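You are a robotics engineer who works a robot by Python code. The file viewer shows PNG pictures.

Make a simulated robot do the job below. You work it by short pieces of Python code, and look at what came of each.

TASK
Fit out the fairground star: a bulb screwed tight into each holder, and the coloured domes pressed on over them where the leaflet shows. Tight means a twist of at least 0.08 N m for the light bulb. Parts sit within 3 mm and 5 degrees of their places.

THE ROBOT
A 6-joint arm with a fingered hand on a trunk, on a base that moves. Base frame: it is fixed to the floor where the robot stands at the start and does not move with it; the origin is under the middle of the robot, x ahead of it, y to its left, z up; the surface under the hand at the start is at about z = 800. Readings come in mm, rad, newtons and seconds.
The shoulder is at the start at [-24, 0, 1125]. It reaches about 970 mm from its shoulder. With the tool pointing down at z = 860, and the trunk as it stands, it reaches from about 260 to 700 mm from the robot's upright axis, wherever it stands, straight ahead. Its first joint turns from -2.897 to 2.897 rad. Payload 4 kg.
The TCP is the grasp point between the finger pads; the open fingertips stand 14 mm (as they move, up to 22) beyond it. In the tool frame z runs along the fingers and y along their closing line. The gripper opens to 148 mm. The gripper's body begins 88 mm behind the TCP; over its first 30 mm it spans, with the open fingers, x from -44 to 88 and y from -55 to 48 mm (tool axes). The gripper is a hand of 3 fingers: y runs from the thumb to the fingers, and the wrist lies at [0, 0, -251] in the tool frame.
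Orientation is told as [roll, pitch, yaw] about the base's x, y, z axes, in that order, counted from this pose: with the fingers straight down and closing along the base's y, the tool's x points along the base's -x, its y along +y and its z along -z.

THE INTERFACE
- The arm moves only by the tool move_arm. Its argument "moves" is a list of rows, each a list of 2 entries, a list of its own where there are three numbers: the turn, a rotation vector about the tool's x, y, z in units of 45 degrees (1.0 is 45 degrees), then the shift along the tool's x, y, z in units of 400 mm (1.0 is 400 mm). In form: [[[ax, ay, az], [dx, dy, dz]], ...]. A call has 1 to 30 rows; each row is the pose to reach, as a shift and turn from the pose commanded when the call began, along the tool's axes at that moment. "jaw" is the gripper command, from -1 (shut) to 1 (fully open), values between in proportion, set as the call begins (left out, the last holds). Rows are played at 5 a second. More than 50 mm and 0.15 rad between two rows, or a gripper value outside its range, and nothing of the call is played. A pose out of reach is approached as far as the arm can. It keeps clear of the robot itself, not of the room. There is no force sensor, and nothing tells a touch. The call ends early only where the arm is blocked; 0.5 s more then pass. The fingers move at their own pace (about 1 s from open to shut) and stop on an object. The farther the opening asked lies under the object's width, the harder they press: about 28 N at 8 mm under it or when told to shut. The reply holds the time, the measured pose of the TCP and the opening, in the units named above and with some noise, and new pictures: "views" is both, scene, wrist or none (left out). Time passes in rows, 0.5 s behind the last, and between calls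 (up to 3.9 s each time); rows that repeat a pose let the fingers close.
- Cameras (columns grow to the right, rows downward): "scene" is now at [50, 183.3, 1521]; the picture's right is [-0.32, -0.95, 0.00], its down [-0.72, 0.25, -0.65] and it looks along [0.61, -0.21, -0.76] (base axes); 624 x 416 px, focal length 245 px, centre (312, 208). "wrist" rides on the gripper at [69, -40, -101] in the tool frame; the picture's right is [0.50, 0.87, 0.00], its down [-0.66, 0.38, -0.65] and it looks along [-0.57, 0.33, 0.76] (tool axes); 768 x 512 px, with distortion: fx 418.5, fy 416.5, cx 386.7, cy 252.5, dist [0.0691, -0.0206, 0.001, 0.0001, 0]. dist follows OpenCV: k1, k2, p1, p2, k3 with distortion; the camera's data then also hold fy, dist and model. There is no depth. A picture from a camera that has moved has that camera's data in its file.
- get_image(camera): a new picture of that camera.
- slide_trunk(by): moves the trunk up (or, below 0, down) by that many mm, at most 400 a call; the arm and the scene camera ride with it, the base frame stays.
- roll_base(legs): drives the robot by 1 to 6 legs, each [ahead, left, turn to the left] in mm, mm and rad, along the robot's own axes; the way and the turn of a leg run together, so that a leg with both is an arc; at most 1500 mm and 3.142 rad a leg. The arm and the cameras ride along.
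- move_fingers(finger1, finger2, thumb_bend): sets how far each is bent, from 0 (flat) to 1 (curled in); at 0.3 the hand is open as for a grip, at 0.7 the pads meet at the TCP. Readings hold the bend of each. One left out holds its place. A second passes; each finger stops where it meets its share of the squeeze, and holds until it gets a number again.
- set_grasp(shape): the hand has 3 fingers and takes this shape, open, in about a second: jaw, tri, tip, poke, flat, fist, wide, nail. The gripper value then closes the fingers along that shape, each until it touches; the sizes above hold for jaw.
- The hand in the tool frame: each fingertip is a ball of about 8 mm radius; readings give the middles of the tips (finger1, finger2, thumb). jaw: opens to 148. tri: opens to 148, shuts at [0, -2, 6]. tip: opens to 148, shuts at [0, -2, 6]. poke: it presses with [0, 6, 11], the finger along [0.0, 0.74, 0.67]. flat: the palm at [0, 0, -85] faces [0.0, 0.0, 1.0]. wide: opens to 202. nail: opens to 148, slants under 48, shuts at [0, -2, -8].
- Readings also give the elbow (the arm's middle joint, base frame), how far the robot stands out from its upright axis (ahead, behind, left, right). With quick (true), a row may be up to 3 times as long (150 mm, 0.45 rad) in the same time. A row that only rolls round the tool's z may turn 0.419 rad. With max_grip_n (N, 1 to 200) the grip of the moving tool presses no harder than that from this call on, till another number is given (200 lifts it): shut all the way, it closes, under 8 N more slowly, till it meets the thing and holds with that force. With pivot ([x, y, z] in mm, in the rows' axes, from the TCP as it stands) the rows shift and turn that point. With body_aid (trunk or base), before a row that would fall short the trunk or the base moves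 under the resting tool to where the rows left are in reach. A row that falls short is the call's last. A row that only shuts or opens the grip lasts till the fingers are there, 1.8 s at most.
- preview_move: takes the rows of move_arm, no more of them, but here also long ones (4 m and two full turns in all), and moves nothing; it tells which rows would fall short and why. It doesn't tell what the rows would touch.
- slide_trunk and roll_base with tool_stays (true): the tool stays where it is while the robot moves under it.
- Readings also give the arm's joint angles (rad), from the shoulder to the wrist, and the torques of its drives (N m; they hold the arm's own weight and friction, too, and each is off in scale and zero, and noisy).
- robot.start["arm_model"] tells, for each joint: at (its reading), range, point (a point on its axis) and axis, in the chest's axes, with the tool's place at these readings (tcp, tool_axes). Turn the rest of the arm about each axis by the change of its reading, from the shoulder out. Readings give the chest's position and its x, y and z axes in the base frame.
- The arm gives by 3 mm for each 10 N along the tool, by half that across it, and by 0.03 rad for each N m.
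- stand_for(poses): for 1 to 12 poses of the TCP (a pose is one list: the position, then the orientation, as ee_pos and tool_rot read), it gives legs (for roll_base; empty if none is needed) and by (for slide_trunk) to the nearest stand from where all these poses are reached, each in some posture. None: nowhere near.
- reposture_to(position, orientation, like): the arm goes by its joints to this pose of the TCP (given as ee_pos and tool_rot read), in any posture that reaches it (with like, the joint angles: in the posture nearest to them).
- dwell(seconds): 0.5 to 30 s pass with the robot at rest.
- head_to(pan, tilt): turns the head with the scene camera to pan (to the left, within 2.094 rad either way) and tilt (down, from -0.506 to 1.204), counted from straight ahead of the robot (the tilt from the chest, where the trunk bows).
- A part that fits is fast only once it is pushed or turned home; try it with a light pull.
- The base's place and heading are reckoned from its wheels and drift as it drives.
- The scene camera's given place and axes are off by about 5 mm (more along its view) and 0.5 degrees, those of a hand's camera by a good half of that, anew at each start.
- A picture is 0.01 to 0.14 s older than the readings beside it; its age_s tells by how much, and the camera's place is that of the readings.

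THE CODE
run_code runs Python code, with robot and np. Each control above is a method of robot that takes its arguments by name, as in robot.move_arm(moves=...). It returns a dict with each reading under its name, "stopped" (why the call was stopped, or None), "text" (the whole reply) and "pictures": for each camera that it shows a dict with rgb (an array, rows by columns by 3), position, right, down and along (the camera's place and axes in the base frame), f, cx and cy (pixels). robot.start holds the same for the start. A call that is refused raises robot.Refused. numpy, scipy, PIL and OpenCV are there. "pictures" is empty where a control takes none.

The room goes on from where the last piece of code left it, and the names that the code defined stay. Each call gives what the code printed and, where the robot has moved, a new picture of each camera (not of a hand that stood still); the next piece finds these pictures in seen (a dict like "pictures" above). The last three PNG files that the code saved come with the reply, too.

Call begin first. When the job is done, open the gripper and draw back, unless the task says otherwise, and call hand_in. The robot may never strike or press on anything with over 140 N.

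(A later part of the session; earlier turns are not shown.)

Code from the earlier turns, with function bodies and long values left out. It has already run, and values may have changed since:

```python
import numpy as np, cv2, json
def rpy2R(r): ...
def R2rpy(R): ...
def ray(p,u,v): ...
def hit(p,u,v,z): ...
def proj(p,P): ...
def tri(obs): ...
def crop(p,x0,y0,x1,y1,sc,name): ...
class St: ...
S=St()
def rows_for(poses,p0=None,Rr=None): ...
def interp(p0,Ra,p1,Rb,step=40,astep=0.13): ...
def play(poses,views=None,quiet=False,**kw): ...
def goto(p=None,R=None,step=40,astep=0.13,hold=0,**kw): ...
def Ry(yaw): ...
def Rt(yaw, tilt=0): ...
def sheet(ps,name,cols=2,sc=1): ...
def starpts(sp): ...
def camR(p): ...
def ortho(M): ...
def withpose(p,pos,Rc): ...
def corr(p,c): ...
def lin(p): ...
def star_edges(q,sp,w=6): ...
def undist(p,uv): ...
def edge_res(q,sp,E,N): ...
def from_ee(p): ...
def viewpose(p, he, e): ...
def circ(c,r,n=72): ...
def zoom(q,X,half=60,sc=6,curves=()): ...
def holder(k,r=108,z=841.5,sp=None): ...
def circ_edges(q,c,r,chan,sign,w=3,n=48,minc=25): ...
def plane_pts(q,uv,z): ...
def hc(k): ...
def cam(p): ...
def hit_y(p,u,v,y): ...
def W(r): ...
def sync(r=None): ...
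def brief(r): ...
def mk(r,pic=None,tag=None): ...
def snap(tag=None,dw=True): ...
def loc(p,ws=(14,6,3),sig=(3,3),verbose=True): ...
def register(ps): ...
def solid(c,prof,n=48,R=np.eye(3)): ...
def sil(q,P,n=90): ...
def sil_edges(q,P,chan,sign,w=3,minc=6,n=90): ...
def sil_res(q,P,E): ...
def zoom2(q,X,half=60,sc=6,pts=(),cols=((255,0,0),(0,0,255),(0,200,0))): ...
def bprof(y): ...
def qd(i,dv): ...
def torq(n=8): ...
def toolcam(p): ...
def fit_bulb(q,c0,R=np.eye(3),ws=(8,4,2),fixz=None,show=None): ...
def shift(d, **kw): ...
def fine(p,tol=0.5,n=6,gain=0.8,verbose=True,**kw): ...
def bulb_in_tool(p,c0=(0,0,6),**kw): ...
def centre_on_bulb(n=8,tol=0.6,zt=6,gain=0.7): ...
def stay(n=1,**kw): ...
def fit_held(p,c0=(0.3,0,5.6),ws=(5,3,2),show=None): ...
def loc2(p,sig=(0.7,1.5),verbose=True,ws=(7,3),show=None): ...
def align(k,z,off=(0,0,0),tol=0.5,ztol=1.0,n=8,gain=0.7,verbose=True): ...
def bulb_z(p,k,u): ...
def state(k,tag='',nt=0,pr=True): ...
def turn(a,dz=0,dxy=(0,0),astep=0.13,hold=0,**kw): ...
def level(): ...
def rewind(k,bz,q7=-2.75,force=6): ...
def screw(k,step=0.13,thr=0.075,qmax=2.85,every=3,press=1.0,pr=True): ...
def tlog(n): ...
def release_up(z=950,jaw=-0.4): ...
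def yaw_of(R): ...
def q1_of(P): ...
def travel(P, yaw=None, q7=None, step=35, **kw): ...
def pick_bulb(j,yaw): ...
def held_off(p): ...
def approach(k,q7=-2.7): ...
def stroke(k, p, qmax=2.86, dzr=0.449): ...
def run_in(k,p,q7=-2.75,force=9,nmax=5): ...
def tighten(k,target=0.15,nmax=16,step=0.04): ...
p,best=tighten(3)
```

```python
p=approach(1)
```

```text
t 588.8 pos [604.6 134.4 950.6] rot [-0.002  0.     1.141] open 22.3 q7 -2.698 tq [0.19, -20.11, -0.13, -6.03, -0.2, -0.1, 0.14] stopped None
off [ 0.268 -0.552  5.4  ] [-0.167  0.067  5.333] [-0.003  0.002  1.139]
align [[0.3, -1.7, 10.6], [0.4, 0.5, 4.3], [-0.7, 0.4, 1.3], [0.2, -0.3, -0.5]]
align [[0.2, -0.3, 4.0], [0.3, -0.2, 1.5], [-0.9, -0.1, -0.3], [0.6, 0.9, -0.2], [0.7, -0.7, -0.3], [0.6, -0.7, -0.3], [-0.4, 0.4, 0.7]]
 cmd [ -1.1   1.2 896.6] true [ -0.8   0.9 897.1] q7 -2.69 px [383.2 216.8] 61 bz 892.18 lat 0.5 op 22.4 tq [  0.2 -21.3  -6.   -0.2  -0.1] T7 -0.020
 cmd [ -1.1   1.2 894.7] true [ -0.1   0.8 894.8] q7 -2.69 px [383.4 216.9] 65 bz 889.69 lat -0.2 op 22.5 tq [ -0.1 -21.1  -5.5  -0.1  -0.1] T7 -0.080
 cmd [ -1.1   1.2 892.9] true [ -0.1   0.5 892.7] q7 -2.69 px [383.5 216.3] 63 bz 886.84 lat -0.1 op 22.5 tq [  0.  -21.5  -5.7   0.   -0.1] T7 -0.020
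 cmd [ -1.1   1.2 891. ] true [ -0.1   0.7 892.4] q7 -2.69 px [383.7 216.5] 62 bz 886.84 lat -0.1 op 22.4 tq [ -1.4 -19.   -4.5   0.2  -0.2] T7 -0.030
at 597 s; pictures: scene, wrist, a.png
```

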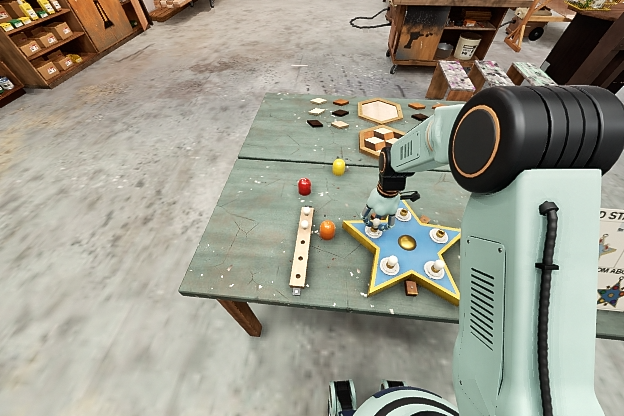

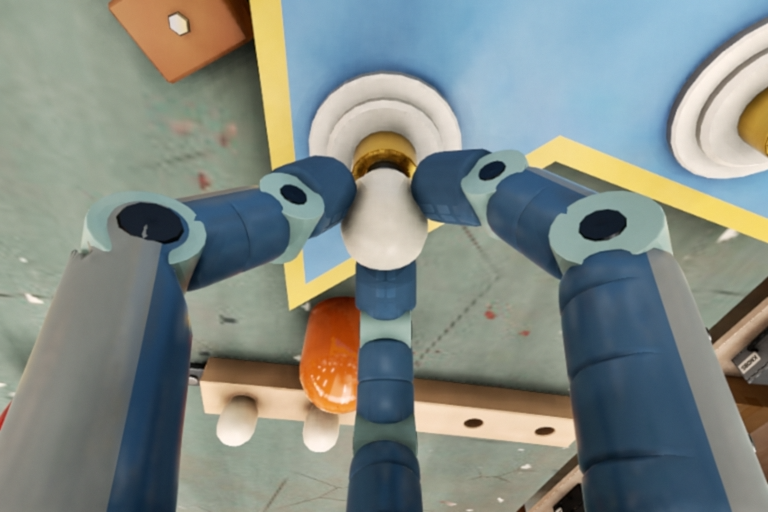

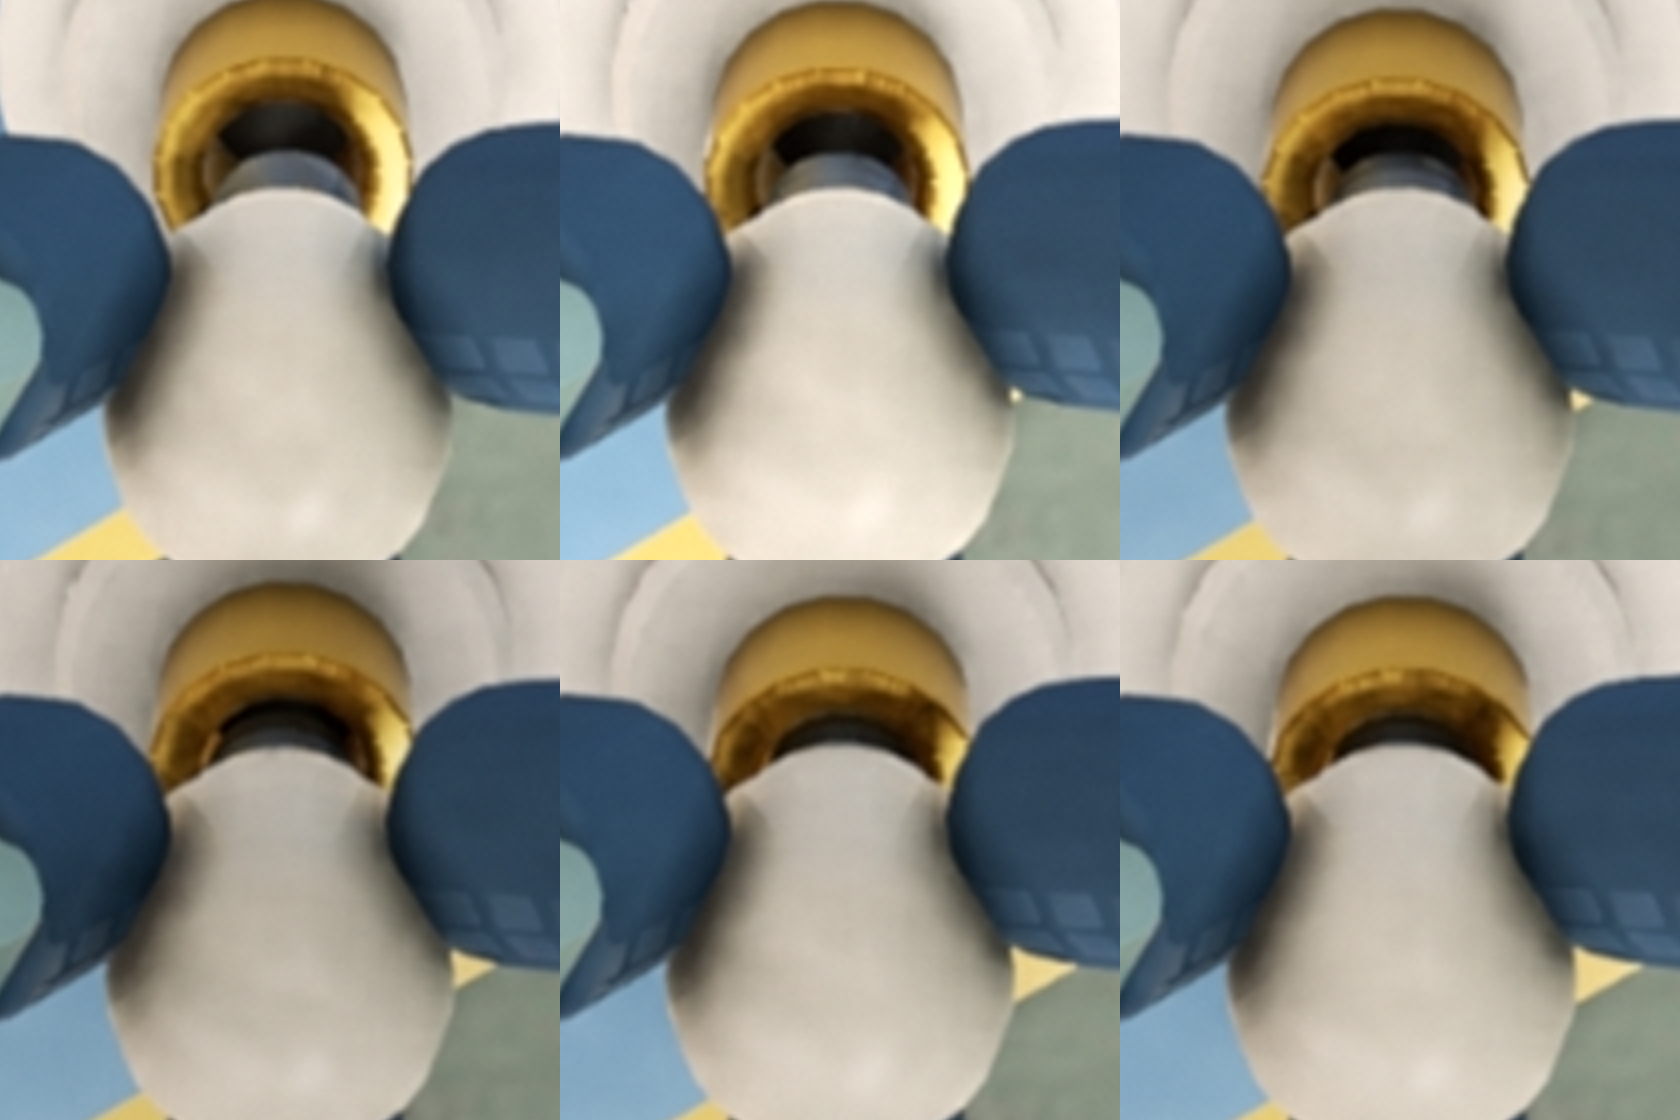

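```python
goto(S.p+[0,0,-0.7],quiet=True)
p,why=stroke(1,p,dzr=0.3)
if why=='limit' and p['bz']<885.3:
    p,why=run_in(1,p,nmax=3)
```

```text
limit [(-2.3, 886.69, -0.05), (-1.91, 886.51, 0.02), (-1.52, 886.31, 0.02), (-1.13, 886.09, -0.06), (-0.74, 885.94, 0.04), (-0.36, 885.8, 0.05), (0.03, 885.68, 0.02), (0.42, 885.56, 0.04), (0.81, 885.36, 0.04), (1.19, 885.18, 0.04), (1.58, 884.95, 0.02), (1.97, 884.69, 0.0), (2.37, 884.56, 0.0), (2.77, 884.55, 0.06), (2.85, 884.31, 0.03)]
 cmd [ -1.2   1.  888.6] true [ -0.5   0.1 889.2] q7 2.85 px [383.3 218.1] 67 bz 884.31 lat 0.1 op 22.7 tq [ -0.3 -19.8  -4.3  -0.1   0.6] T7 0.030
align [[0.4, 0.8, -1.8], [0.5, 0.7, -0.6], [-0.4, -0.9, -0.6], [0.2, 0.1, 0.3]]
open cmd [  0.4  -0.8 890.6] true [  0.2   0.1 890.4] q7 -2.74 px [385.  217.1] 75 bz 884.35 lat 0.1 op 41.7 tq [  1.  -21.4  -5.5  -0.1  -0.1] T7 -0.090
shut cmd [  0.4  -0.8 890.6] true [  0.3  -0.1 890.1] q7 -2.74 px [385.  218.3] 63 bz 884.36 lat -0.0 op 20.2 tq [ -0.2 -21.4  -5.7   0.    0.2] T7 -0.003
limit [(-2.35, 884.06, 0.0), (-1.96, 883.98, -0.01), (-1.58, 883.77, 0.04), (-1.18, 883.72, -0.05), (-0.81, 883.48, -0.02), (-0.41, 883.44, 0.0), (-0.02, 883.32, 0.06), (0.38, 883.19, -0.05), (0.77, 883.04, -0.03), (1.16, 882.86, 0.0), (1.55, 882.73, 0.03), (1.94, 882.45, 0.03), (2.34, 882.23, 0.03), (2.72, 882.13, 0.02), (2.85, 881.93, 0.05)]
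 cmd [  0.6  -0.9 888.3] true [ -0.1   0.3 887.7] q7 2.85 px [384.4 217. ] 66 bz 881.93 lat -0.0 op 20.4 tq [ -1.  -20.   -4.2   0.2   0.5] T7 0.050
align [[-0.1, 1.3, 0.1], [-0.1, 0.5, 0.2]]
open cmd [ -0.2   1.  888.2] true [ -0.1   0.5 887.9] q7 -2.75 px [384.5 216.4] 71 bz 882.11 lat 0.2 op 42.0 tq [  0.8 -21.4  -6.   -0.   -0. ] T7 0.050
shut cmd [ -0.2   1.  888.2] true [ -0.3   0.6 887.2] q7 -2.75 px [383.9 217.5] 74 bz 882.13 lat 0.1 op 20.4 tq [  0.4 -21.9  -6.   -0.2   0.2] T7 -0.015
limit [(-2.36, 881.75, -0.01), (-1.97, 881.55, 0.05), (-1.57, 881.47, 0.01), (-1.19, 881.17, 0.03), (-0.81, 880.86, 0.03), (-0.4, 880.88, 0.02), (-0.01, 880.8, -0.02), (0.37, 880.62, -0.06), (0.75, 880.56, 0.02), (1.15, 880.29, 0.0), (1.53, 880.2, 0.01), (1.93, 879.88, -0.02), (2.32, 879.72, -0.03), (2.71, 879.48, 0.06), (2.81, 879.41, 0.03)]
 cmd [  0.1   1.4 886. ] true [ -0.4   0.2 884.6] q7 2.81 px [383.8 217.5] 64 bz 879.41 lat 0.1 op 20.0 tq [  1.8 -21.8  -6.9  -0.3  -0.6] T7 0.030
align [[-0.3, 0.5, -0.8]]
open cmd [  1.   -0.2 885.3] true [ -0.3   0.5 884.4] q7 -2.73 px [383.4 217.6] 70 bz 879.32 lat 0.1 op 40.4 tq [  0.7 -22.   -6.   -0.1  -0. ] T7 0.010
shut cmd [  1.   -0.2 885.3] true [ -0.1   0.5 884.4] q7 -2.73 px [383.9 218.1] 71 bz 879.53 lat 0.0 op 20.4 tq [ -0.  -21.4  -5.6   0.    0.3] T7 0.003
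torque [(-2.62, 879.41, -0.06), (-2.53, 879.42, -0.09), (-2.41, 879.33, 0.04), (-2.3, 879.27, 0.05), (-2.19, 879.29, 0.01), (-2.09, 879.22, 0.04), (-1.97, 879.14, 0.05), (-1.87, 879.05, 0.06), (-1.75, 878.98, 0.04), (-1.65, 879.0, 0.03), (-1.54, 879.0, 0.03), (-1.43, 878.85, 0.05), (-1.31, 878.94, 0.04), (-1.22, 878.81, 0.05), (-1.1, 878.62, 0.03), (-0.99, 878.77, 0.05), (-0.88, 878.65, 0.01), (-0.78, 878.75, 0.04), (-0.67, 878.65, 0.06), (-0.55, 878.56, 0.1)]
 cmd [  0.3  -0.8 884.4] true [  0.2  -0.4 884. ] q7 -0.55 px [384.9 217.3] 74 bz 878.57 lat 0.0 op 20.9 tq [  0.5 -22.2  -5.4   0.    0.7] T7 0.140
at 709 s; pictures: scene, wrist
```

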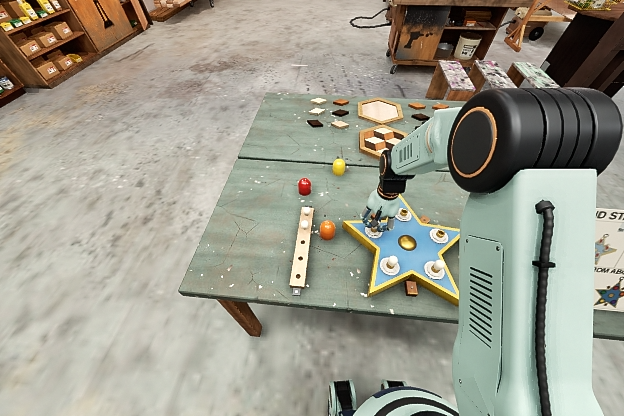

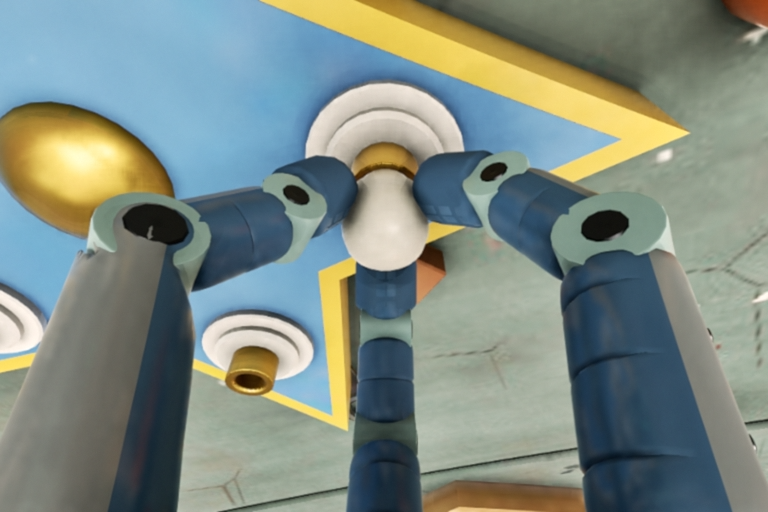

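```python
p,best=tighten(1,nmax=10)
```

```text
T 0.122 [0.05 0.11 0.16 0.17] 20.9 -0.522
T 0.085 [0.13 0.05 0.11 0.05] 20.9 -0.482
T 0.162 [0.23 0.11 0.17 0.14] 20.9 -0.442
after [0.19, 0.04, 0.13, 0.06]
 cmd [  0.3  -0.8 884.4] true [  0.2  -0.4 884.6] q7 -0.44 px [385.  216.3] 75 bz 878.63 lat 0.1 op 20.9 tq [  0.2 -23.8  -5.9   0.    0.6] T7 0.060
at 717 s; pictures: scene, wrist
```

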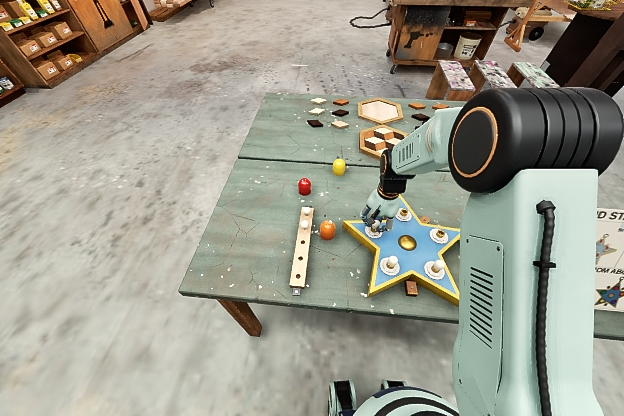

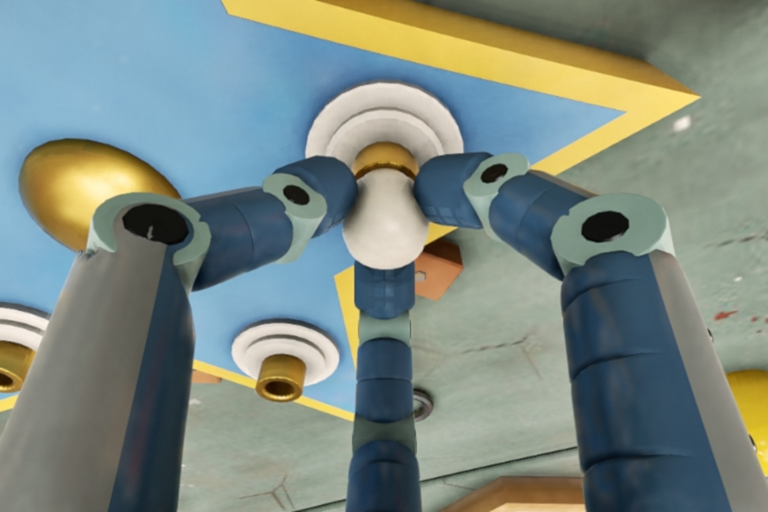

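```python
def tighten(k,target=0.145,nmax=12,step=0.04):
    ms=[]
    for i in range(nmax):
        if S.last['joint angles'][6]>2.9: print('limit'); break
        turn(step); t=S.last['joint torques'][6]-0.2
        L=[t]+tlog(3); m=np.mean(L); ms.append(m); print('T',m.round(3),np.round(L,2),S.last['opening'],S.last['joint angles'][6])
        if m>0.19 or (len(ms)>1 and np.mean(ms[-2:])>target): break
    p=state(k); return p,ms
p,ms=tighten(1,nmax=6)
```

```text
T 0.155 [0.15 0.21 0.12 0.14] 20.9 -0.401
T 0.125 [0.13 0.17 0.11 0.09] 20.8 -0.36
T 0.178 [0.16 0.19 0.23 0.13] 20.8 -0.318
 cmd [  0.3  -0.8 884.4] true [ -0.1  -0.5 884.6] q7 -0.32 px [385.2 216.6] 75 bz 878.63 lat -0.0 op 20.8 tq [  0.5 -22.6  -5.7   0.    0.8] T7 0.130
at 723 s; pictures: scene, wrist
```

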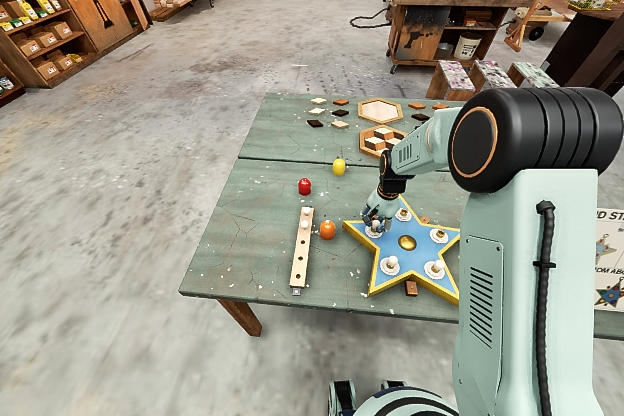

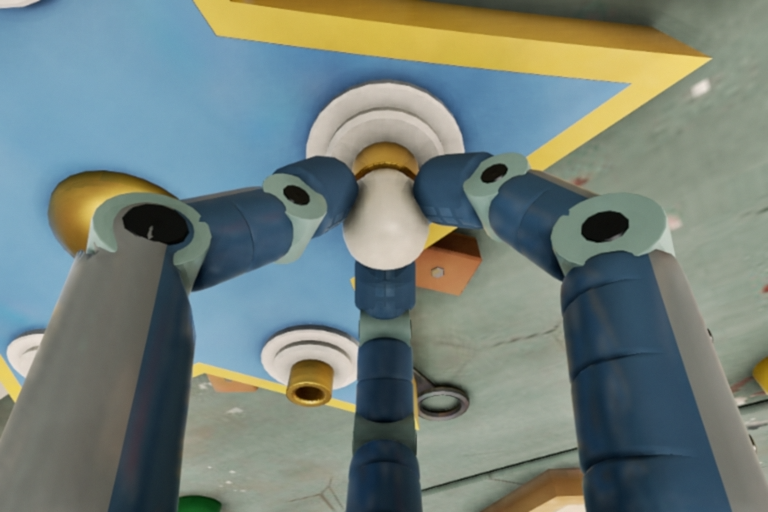

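```python
release_up()
pick_bulb(3,0.95)
```

```text
t 731.3 pos [635.4 366.9 944.4] rot [0.004 0.002 0.945] open 43.5 q7 -2.068 tq [-1.11, -22.9, 0.29, -6.92, -0.03, -0.06, 0.23] stopped None
fine [[0.5, -1.7, 1.3], [0.3, 1.5, -0.3], [-0.1, -0.2, 0.9]] err [-0.1 -0.2  0.9] [-0.002 -0.003  0.953]
seen [635.725 366.411 838.217] 120
[0.44 0.14 7.46] 115 [637.  365.8 845.2]
[0.42 0.07 6.23] 115 [636.6 366.1 845. ]
22.6 [[16.0, 10.1, 4.7], [-16.4, 9.3, 5.1], [-1.3, -17.3, 5.3]]
t 744.0 pos [634.8 366.  944.4] rot [-0.002 -0.005  0.953] open 21.4 q7 -2.072 tq [-1.3, -23.17, 0.1, -7.4, -0.16, 0.08, 0.19] stopped None
(array([1.159, 0.386, 5.187]), 79) (array([ 2.708, -0.089,  4.088]), 71) 21.4
at 744 s; pictures: scene, wrist, a.png
```

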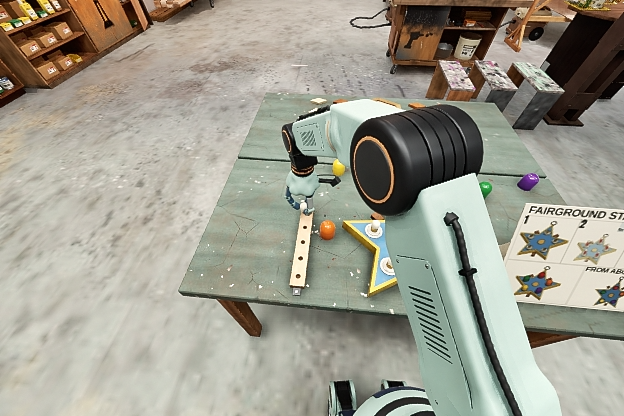

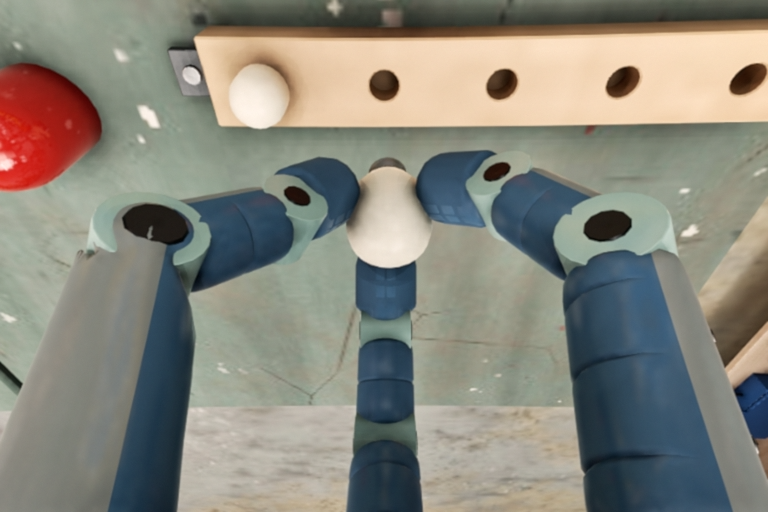

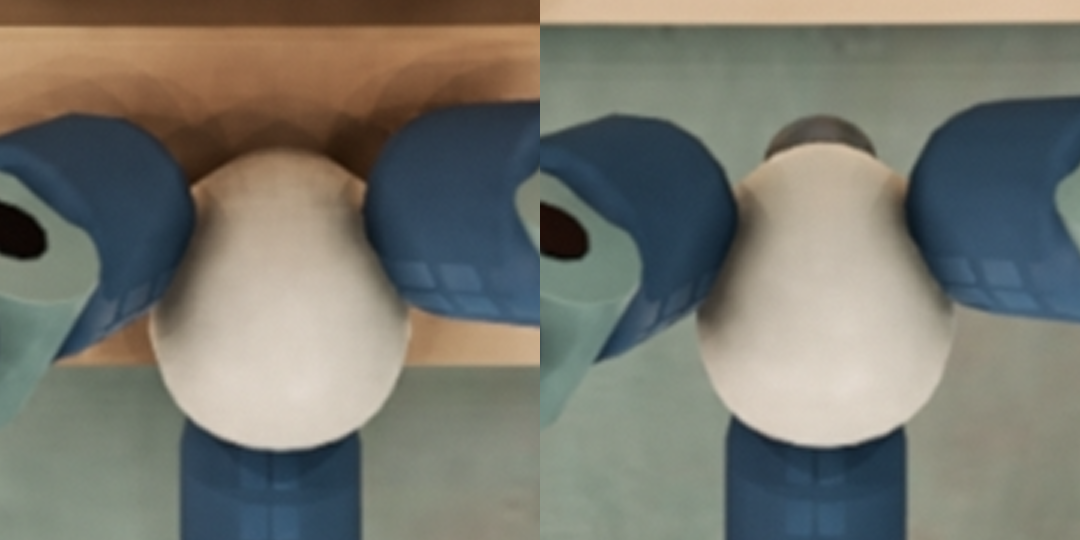

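```python
def held_off(p):
    c,n=fit_held(p); q=toolcam(p); o,d=ray(q,*proj(q,c)[0]); X=o+d*(5.8-o[2])/d[2]
    a=np.array([0.866,-0.5,0]); return X-0.5*a*(X@a)
p=approach(0)
```

```text
t 746.9 pos [674.6  23.3 950.8] rot [ 0.003 -0.002  0.926] open 22.2 q7 -2.695 tq [0.34, -23.83, -0.03, -6.89, -0.16, -0.15, 0.26] stopped None
off [0.971 0.929 5.8  ] [0.467 0.567 5.3  ] [0.001 0.    0.926]
align [[0.5, 0.6, 7.0], [-0.6, -0.4, 2.9], [-0.5, 0.2, 1.5], [-0.4, -0.0, 0.0]]
align [[-0.4, -0.0, 4.5], [0.5, 1.1, 1.3], [0.4, 0.2, 0.2]]
 cmd [  1.6  -0.2 897.4] true [  1.9  -0.7 896.5] q7 -2.70 px [387.6 215.9] 69 bz 889.04 lat -0.8 op 22.5 tq [  1.4 -24.5  -7.1  -0.1  -0.1] T7 -0.030
 cmd [  1.6  -0.2 895.3] true [  1.7  -0.6 894.4] q7 -2.70 px [387.9 216.1] 66 bz 887.29 lat -0.6 op 22.5 tq [  0.8 -24.1  -6.5  -0.2  -0.2] T7 0.030
 cmd [  1.6  -0.2 893.1] true [  1.8  -0.8 893.3] q7 -2.70 px [390.2 217.6] 64 bz 886.71 lat 0.1 op 22.4 tq [  2.  -23.1  -7.4  -0.3  -0.6] T7 -0.090
 cmd [  1.6  -0.2 891. ] true [  1.6  -0.7 892.7] q7 -2.70 px [389.8 218.5] 65 bz 886.72 lat 0.1 op 22.5 tq [  1.2 -21.2  -5.5  -0.3  -0.4] T7 0.030
at 754 s; pictures: scene, wrist, a.png
```

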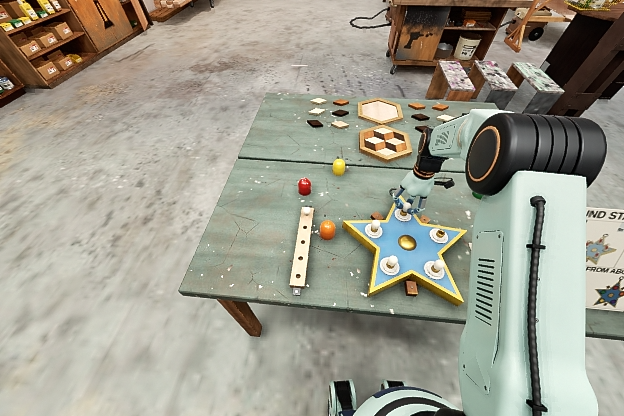

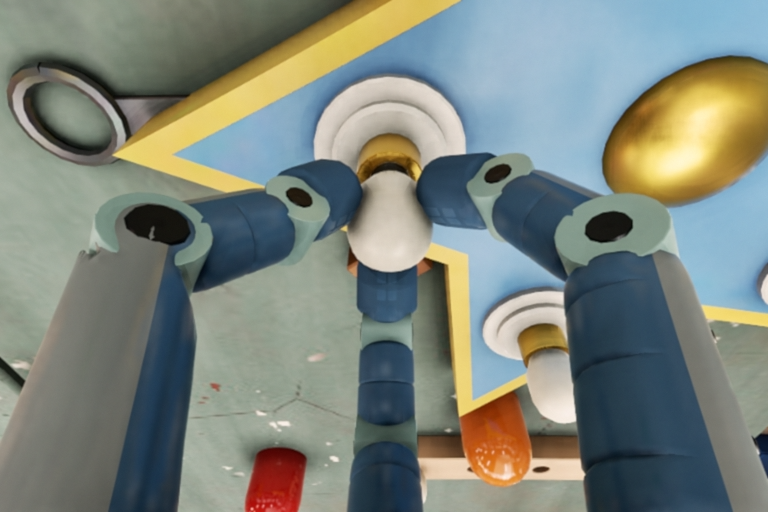

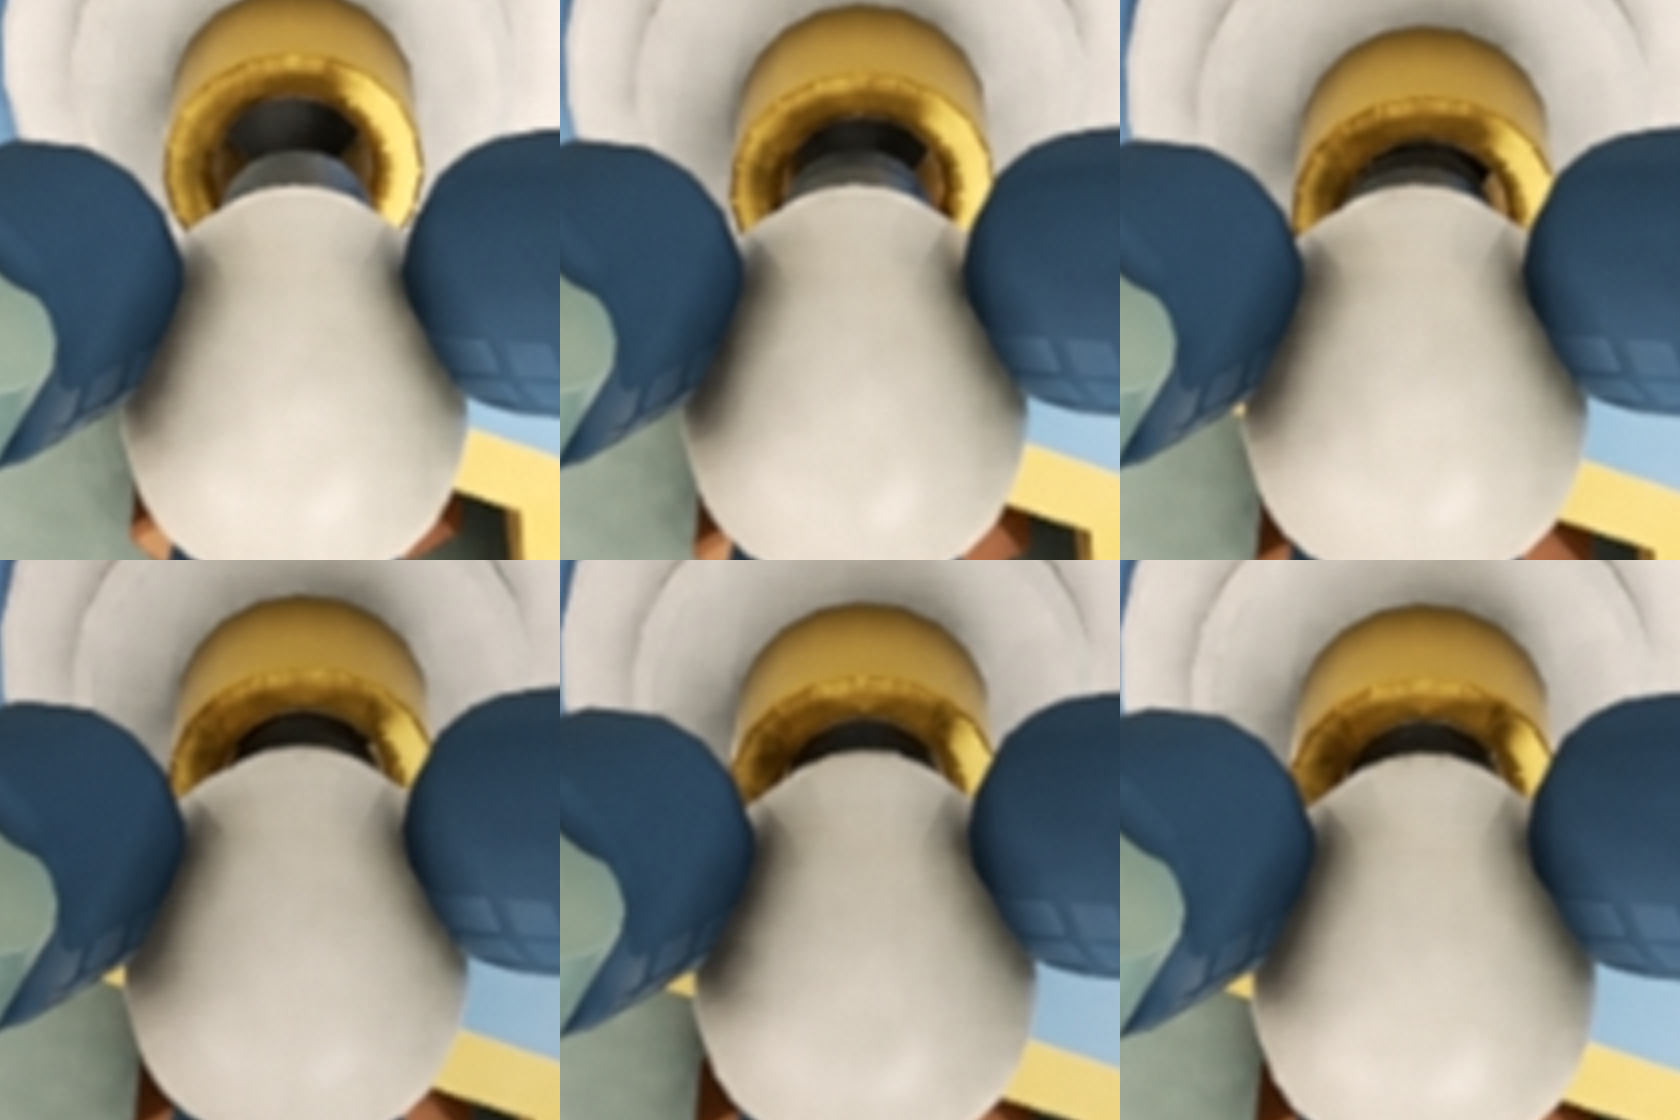

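```python
goto(S.p+[-0.7,0.2,-0.7],quiet=True)
p,why=stroke(0,p,dzr=0.3)
if why=='limit' and p['bz']<885.3:
    p,why=run_in(0,p,nmax=3)
```

```text
limit [(-2.3, 886.46, 0.06), (-1.91, 886.44, 0.05), (-1.52, 886.34, -0.02), (-1.13, 886.07, -0.02), (-0.74, 885.94, -0.03), (-0.35, 885.72, 0.03), (0.04, 885.6, 0.04), (0.43, 885.42, -0.04), (0.82, 885.24, -0.08), (1.21, 885.14, -0.02), (1.59, 884.96, -0.03), (1.99, 884.87, -0.05), (2.38, 884.61, 0.05), (2.77, 884.55, 0.02), (2.86, 884.47, -0.05)]
 cmd [ -0.1   0.3 888.6] true [  0.4   0.7 889.8] q7 2.86 px [386.4 217.5] 54 bz 884.47 lat 0.0 op 22.6 tq [  1.1 -22.7  -5.5  -0.2  -0.1] T7 -0.050
align [[-0.3, -0.4, -1.1], [-0.2, 0.7, -1.2], [0.8, -0.2, -0.1], [-0.1, -0.3, -0.2]]
open cmd [  0.4  -0.7 890.1] true [ -0.1  -0.3 890.1] q7 -2.75 px [383.9 218.7] 63 bz 884.43 lat 0.1 op 42.9 tq [  1.6 -24.3  -6.   -0.2  -0.1] T7 0.000
shut cmd [  0.4  -0.7 890.1] true [ -0.1  -0.3 889.6] q7 -2.75 px [384.  219.5] 63 bz 884.35 lat 0.1 op 21.9 tq [  1.3 -24.9  -6.9  -0.2   0. ] T7 -0.030
limit [(-2.36, 884.24, -0.01), (-1.97, 884.1, -0.01), (-1.58, 883.91, -0.02), (-1.2, 883.7, 0.01), (-0.81, 883.56, 0.04), (-0.42, 883.44, 0.0), (-0.03, 883.18, -0.02), (0.36, 883.07, -0.01), (0.74, 882.92, -0.05), (1.14, 882.84, 0.03), (1.52, 882.66, -0.0), (1.92, 882.54, -0.01), (2.31, 882.28, -0.03), (2.71, 882.18, 0.0), (2.86, 882.1, -0.03)]
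 cmd [  0.4  -0.7 887.8] true [ -0.4  -0.1 887.3] q7 2.86 px [382.9 218.4] 52 bz 882.10 lat 0.1 op 21.8 tq [  1.1 -24.8  -6.3  -0.2   0.6] T7 -0.030
align [[0.2, -0.1, -0.6]]
open cmd [  0.4  -0.7 887.2] true [  0.2  -0.1 887.3] q7 -2.75 px [384.7 219. ] 72 bz 882.06 lat 0.1 op 40.5 tq [  1.4 -24.4  -6.7  -0.1  -0.1] T7 0.040
shut cmd [  0.4  -0.7 887.2] true [  0.3  -0.1 887. ] q7 -2.75 px [385.2 219.2] 61 bz 881.95 lat 0.1 op 21.7 tq [  1.3 -24.8  -6.8  -0.2  -0. ] T7 -0.012
limit [(-2.35, 881.75, 0.01), (-1.97, 881.57, -0.03), (-1.58, 881.34, 0.04), (-1.19, 881.18, -0.03), (-0.81, 880.91, 0.01), (-0.41, 880.86, 0.05), (-0.03, 880.52, 0.01), (0.37, 880.56, 0.03), (0.76, 880.45, -0.02), (1.15, 880.26, -0.05), (1.55, 880.11, 0.01), (1.93, 880.04, 0.02), (2.33, 879.76, -0.03), (2.72, 879.65, 0.04), (2.83, 879.58, 0.0)]
 cmd [  0.4  -0.5 885. ] true [ -0.    0.4 884.4] q7 2.83 px [384.9 218.7] 62 bz 879.58 lat 0.1 op 22.6 tq [  1.4 -23.9  -7.   -0.2  -0. ] T7 0.000
align [[-0.6, 1.1, -1.9], [0.4, 0.3, -0.0]]
open cmd [  0.5   0.3 885.6] true [  0.4   0.3 885.3] q7 -2.75 px [385.4 216.8] 73 bz 879.53 lat 0.0 op 41.6 tq [  0.3 -24.2  -6.3  -0.2  -0.1] T7 0.040
shut cmd [  0.5   0.3 885.6] true [  0.4   0.5 885. ] q7 -2.75 px [385.2 216.8] 73 bz 879.52 lat -0.0 op 22.0 tq [  1.2 -24.7  -6.7  -0.2   0. ] T7 -0.010
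torque [(-2.64, 879.38, -0.01), (-2.53, 879.39, -0.07), (-2.43, 879.34, -0.02), (-2.32, 879.19, -0.02), (-2.21, 878.99, -0.05), (-2.1, 879.11, 0.04), (-1.99, 879.14, 0.03), (-1.87, 878.97, 0.03), (-1.76, 879.11, -0.08), (-1.66, 878.91, 0.03), (-1.55, 878.94, 0.04), (-1.44, 878.94, -0.05), (-1.33, 878.84, 0.02), (-1.22, 878.84, 0.04), (-1.1, 878.81, -0.01), (-0.99, 878.74, -0.03), (-0.89, 878.71, 0.0), (-0.78, 878.61, 0.06), (-0.68, 878.52, 0.1)]
 cmd [ -0.5   0.8 884.7] true [  0.2  -0.8 885.6] q7 -0.68 px [385.8 213.8] 72 bz 878.52 lat -0.0 op 21.6 tq [  0.6 -26.2  -7.7  -0.    0. ] T7 0.160
at 870 s; pictures: scene, wrist
```

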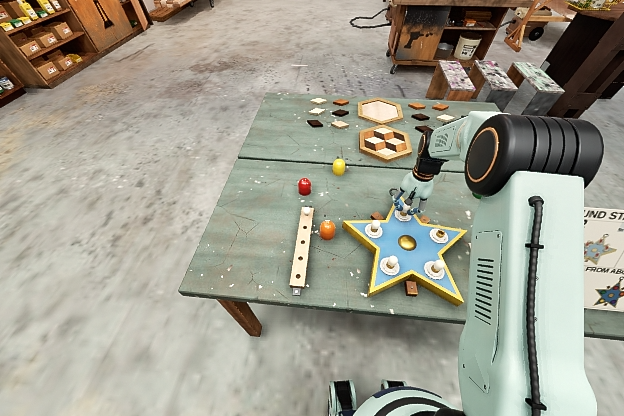

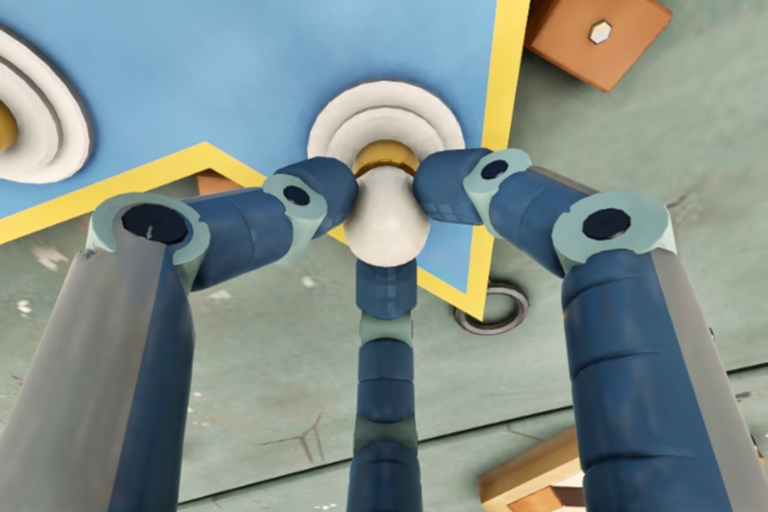

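```python
p,ms=tighten(0,nmax=10)
```

```text
T 0.092 [0.09 0.07 0.12 0.09] 21.7 -0.635
T 0.112 [0.13 0.1  0.11 0.11] 21.2 -0.595
T 0.108 [0.12 0.12 0.08 0.11] 21.5 -0.555
T 0.113 [0.11 0.1  0.07 0.17] 21.5 -0.515
T 0.135 [0.1  0.17 0.18 0.09] 21.5 -0.475
T 0.118 [0.06 0.12 0.18 0.11] 21.5 -0.436
T 0.145 [0.09 0.24 0.12 0.13] 21.5 -0.396
T 0.175 [0.17 0.17 0.18 0.18] 21.9 -0.358
 cmd [ -0.5   0.8 884.7] true [ -0.   -0.9 885.5] q7 -0.36 px [385.7 213.8] 73 bz 878.55 lat -0.1 op 21.9 tq [  0.8 -24.6  -6.5   0.1   0.1] T7 0.180
at 886 s; pictures: scene, wrist
```

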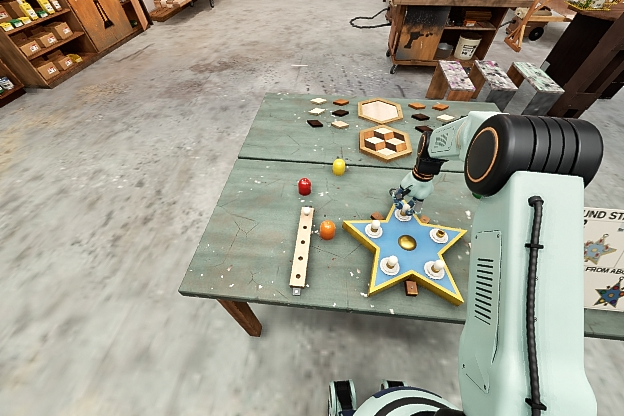

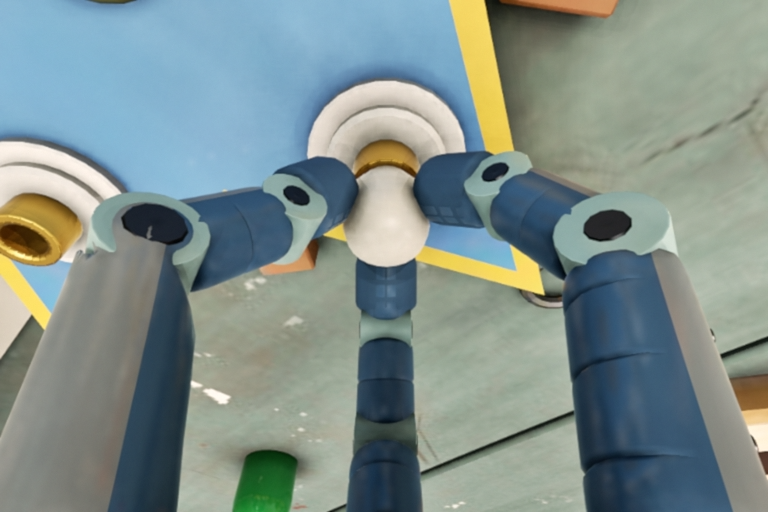

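```python
release_up()
pick_bulb(4,0.0)
```

```text
t 892.0 pos [698.9 362.1 944.2] rot [-0.004 -0.001 -0.004] open 44.8 q7 -1.175 tq [-0.31, -25.45, 0.48, -6.84, -0.08, -0.05, 0.14] stopped None
fine [[-0.7, 0.5, 3.7], [-0.5, -0.0, 1.4], [-0.6, 1.0, 0.3]] err [ 0.1 -1.  -0. ] [0.007 0.001 0.002]
seen [695.555 362.022 837.694] 117
[-1.16  0.38  5.39] 115 [695.5 361.1 843.7]
[-0.42  0.19  5.73] 119 [694.7 360.9 842.2]
22.5 [[15.6, 9.0, 5.9], [-15.4, 9.2, 6.3], [-0.2, -19.4, 5.5]]
t 905.1 pos [697.3 361.5 946.8] rot [ 0.007 -0.001  0.002] open 22.3 q7 -1.187 tq [-0.51, -25.85, -0.52, -6.71, -0.12, 0.09, 0.24] stopped None
(array([ 1.076, -0.68 ,  4.643]), 79) (array([ 2.311, -1.354,  3.42 ]), 75) 22.3
at 906 s; pictures: scene, wrist, a.png
```

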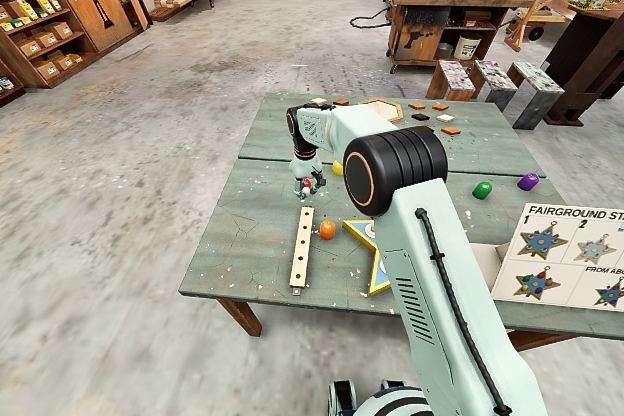

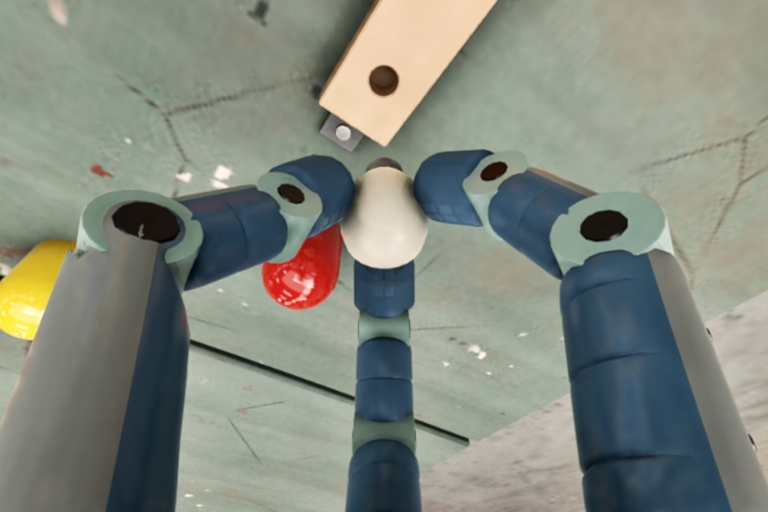

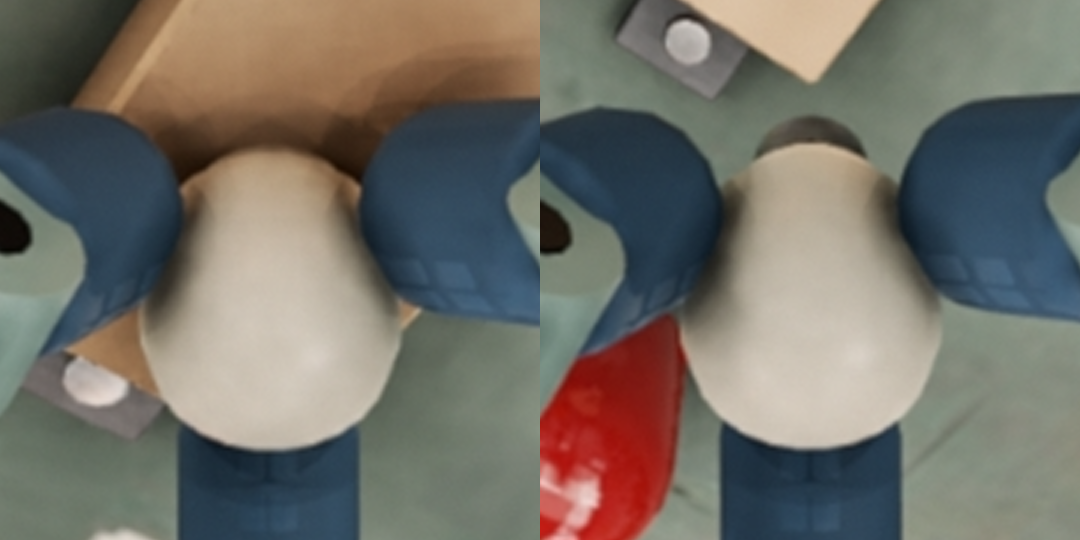

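```python
travel([610,40,955],yaw=-0.6)
p=approach(4,q7=-1.45)
```

```text
t 908.0 pos [609.7  41.1 956.9] rot [ 0.006 -0.002 -0.599] open 22.3 q7 -1.166 tq [0.88, -21.44, 0.62, -6.52, -0.18, 0.11, 0.16] stopped None
t 909.2 pos [586.9 -77.5 947.4] rot [-0.005 -0.001 -0.564] open 22.4 q7 -1.44 tq [1.71, -21.76, -0.11, -6.6, -0.19, 0.03, 0.24] stopped None
off [ 0.107 -0.541  5.8  ] [-0.4   -0.767  5.533] [-0.001  0.004 -0.565]
align [[1.3, -0.2, 8.4], [-0.1, -0.2, 2.4], [0.8, -0.2, 1.3], [0.8, -0.1, 0.2]]
align [[0.8, -0.1, 4.7], [-0.2, 0.9, 1.0], [-1.3, 1.0, 0.5], [-0.3, -0.0, 0.6]]
 cmd [  0.9   0.6 897.1] true [  0.1   0.3 897.3] q7 -1.45 px [382.  215.4] 72 bz 890.35 lat -0.4 op 23.4 tq [  1.2 -21.5  -6.   -0.1   0.1] T7 -0.050
 cmd [  0.9   0.6 895. ] true [  0.1  -0.7 895.2] q7 -1.45 px [381.9 215.4] 70 bz 888.38 lat -1.4 op 23.4 tq [  1.7 -22.2  -5.7  -0.1   0. ] T7 0.030
 cmd [  0.9   0.6 893. ] true [  0.5  -0.4 893.3] q7 -1.45 px [383.5 216.4] 70 bz 887.53 lat -0.5 op 23.9 tq [  1.9 -21.3  -5.7  -0.3   0. ] T7 0.040
 cmd [  0.9   0.6 891. ] true [  0.9  -0.2 892. ] q7 -1.45 px [384.5 216.6] 71 bz 886.85 lat 0.0 op 23.9 tq [  1.4 -20.9  -6.2  -0.2  -0.3] T7 0.030
at 917 s; pictures: scene, wrist, a.png
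```

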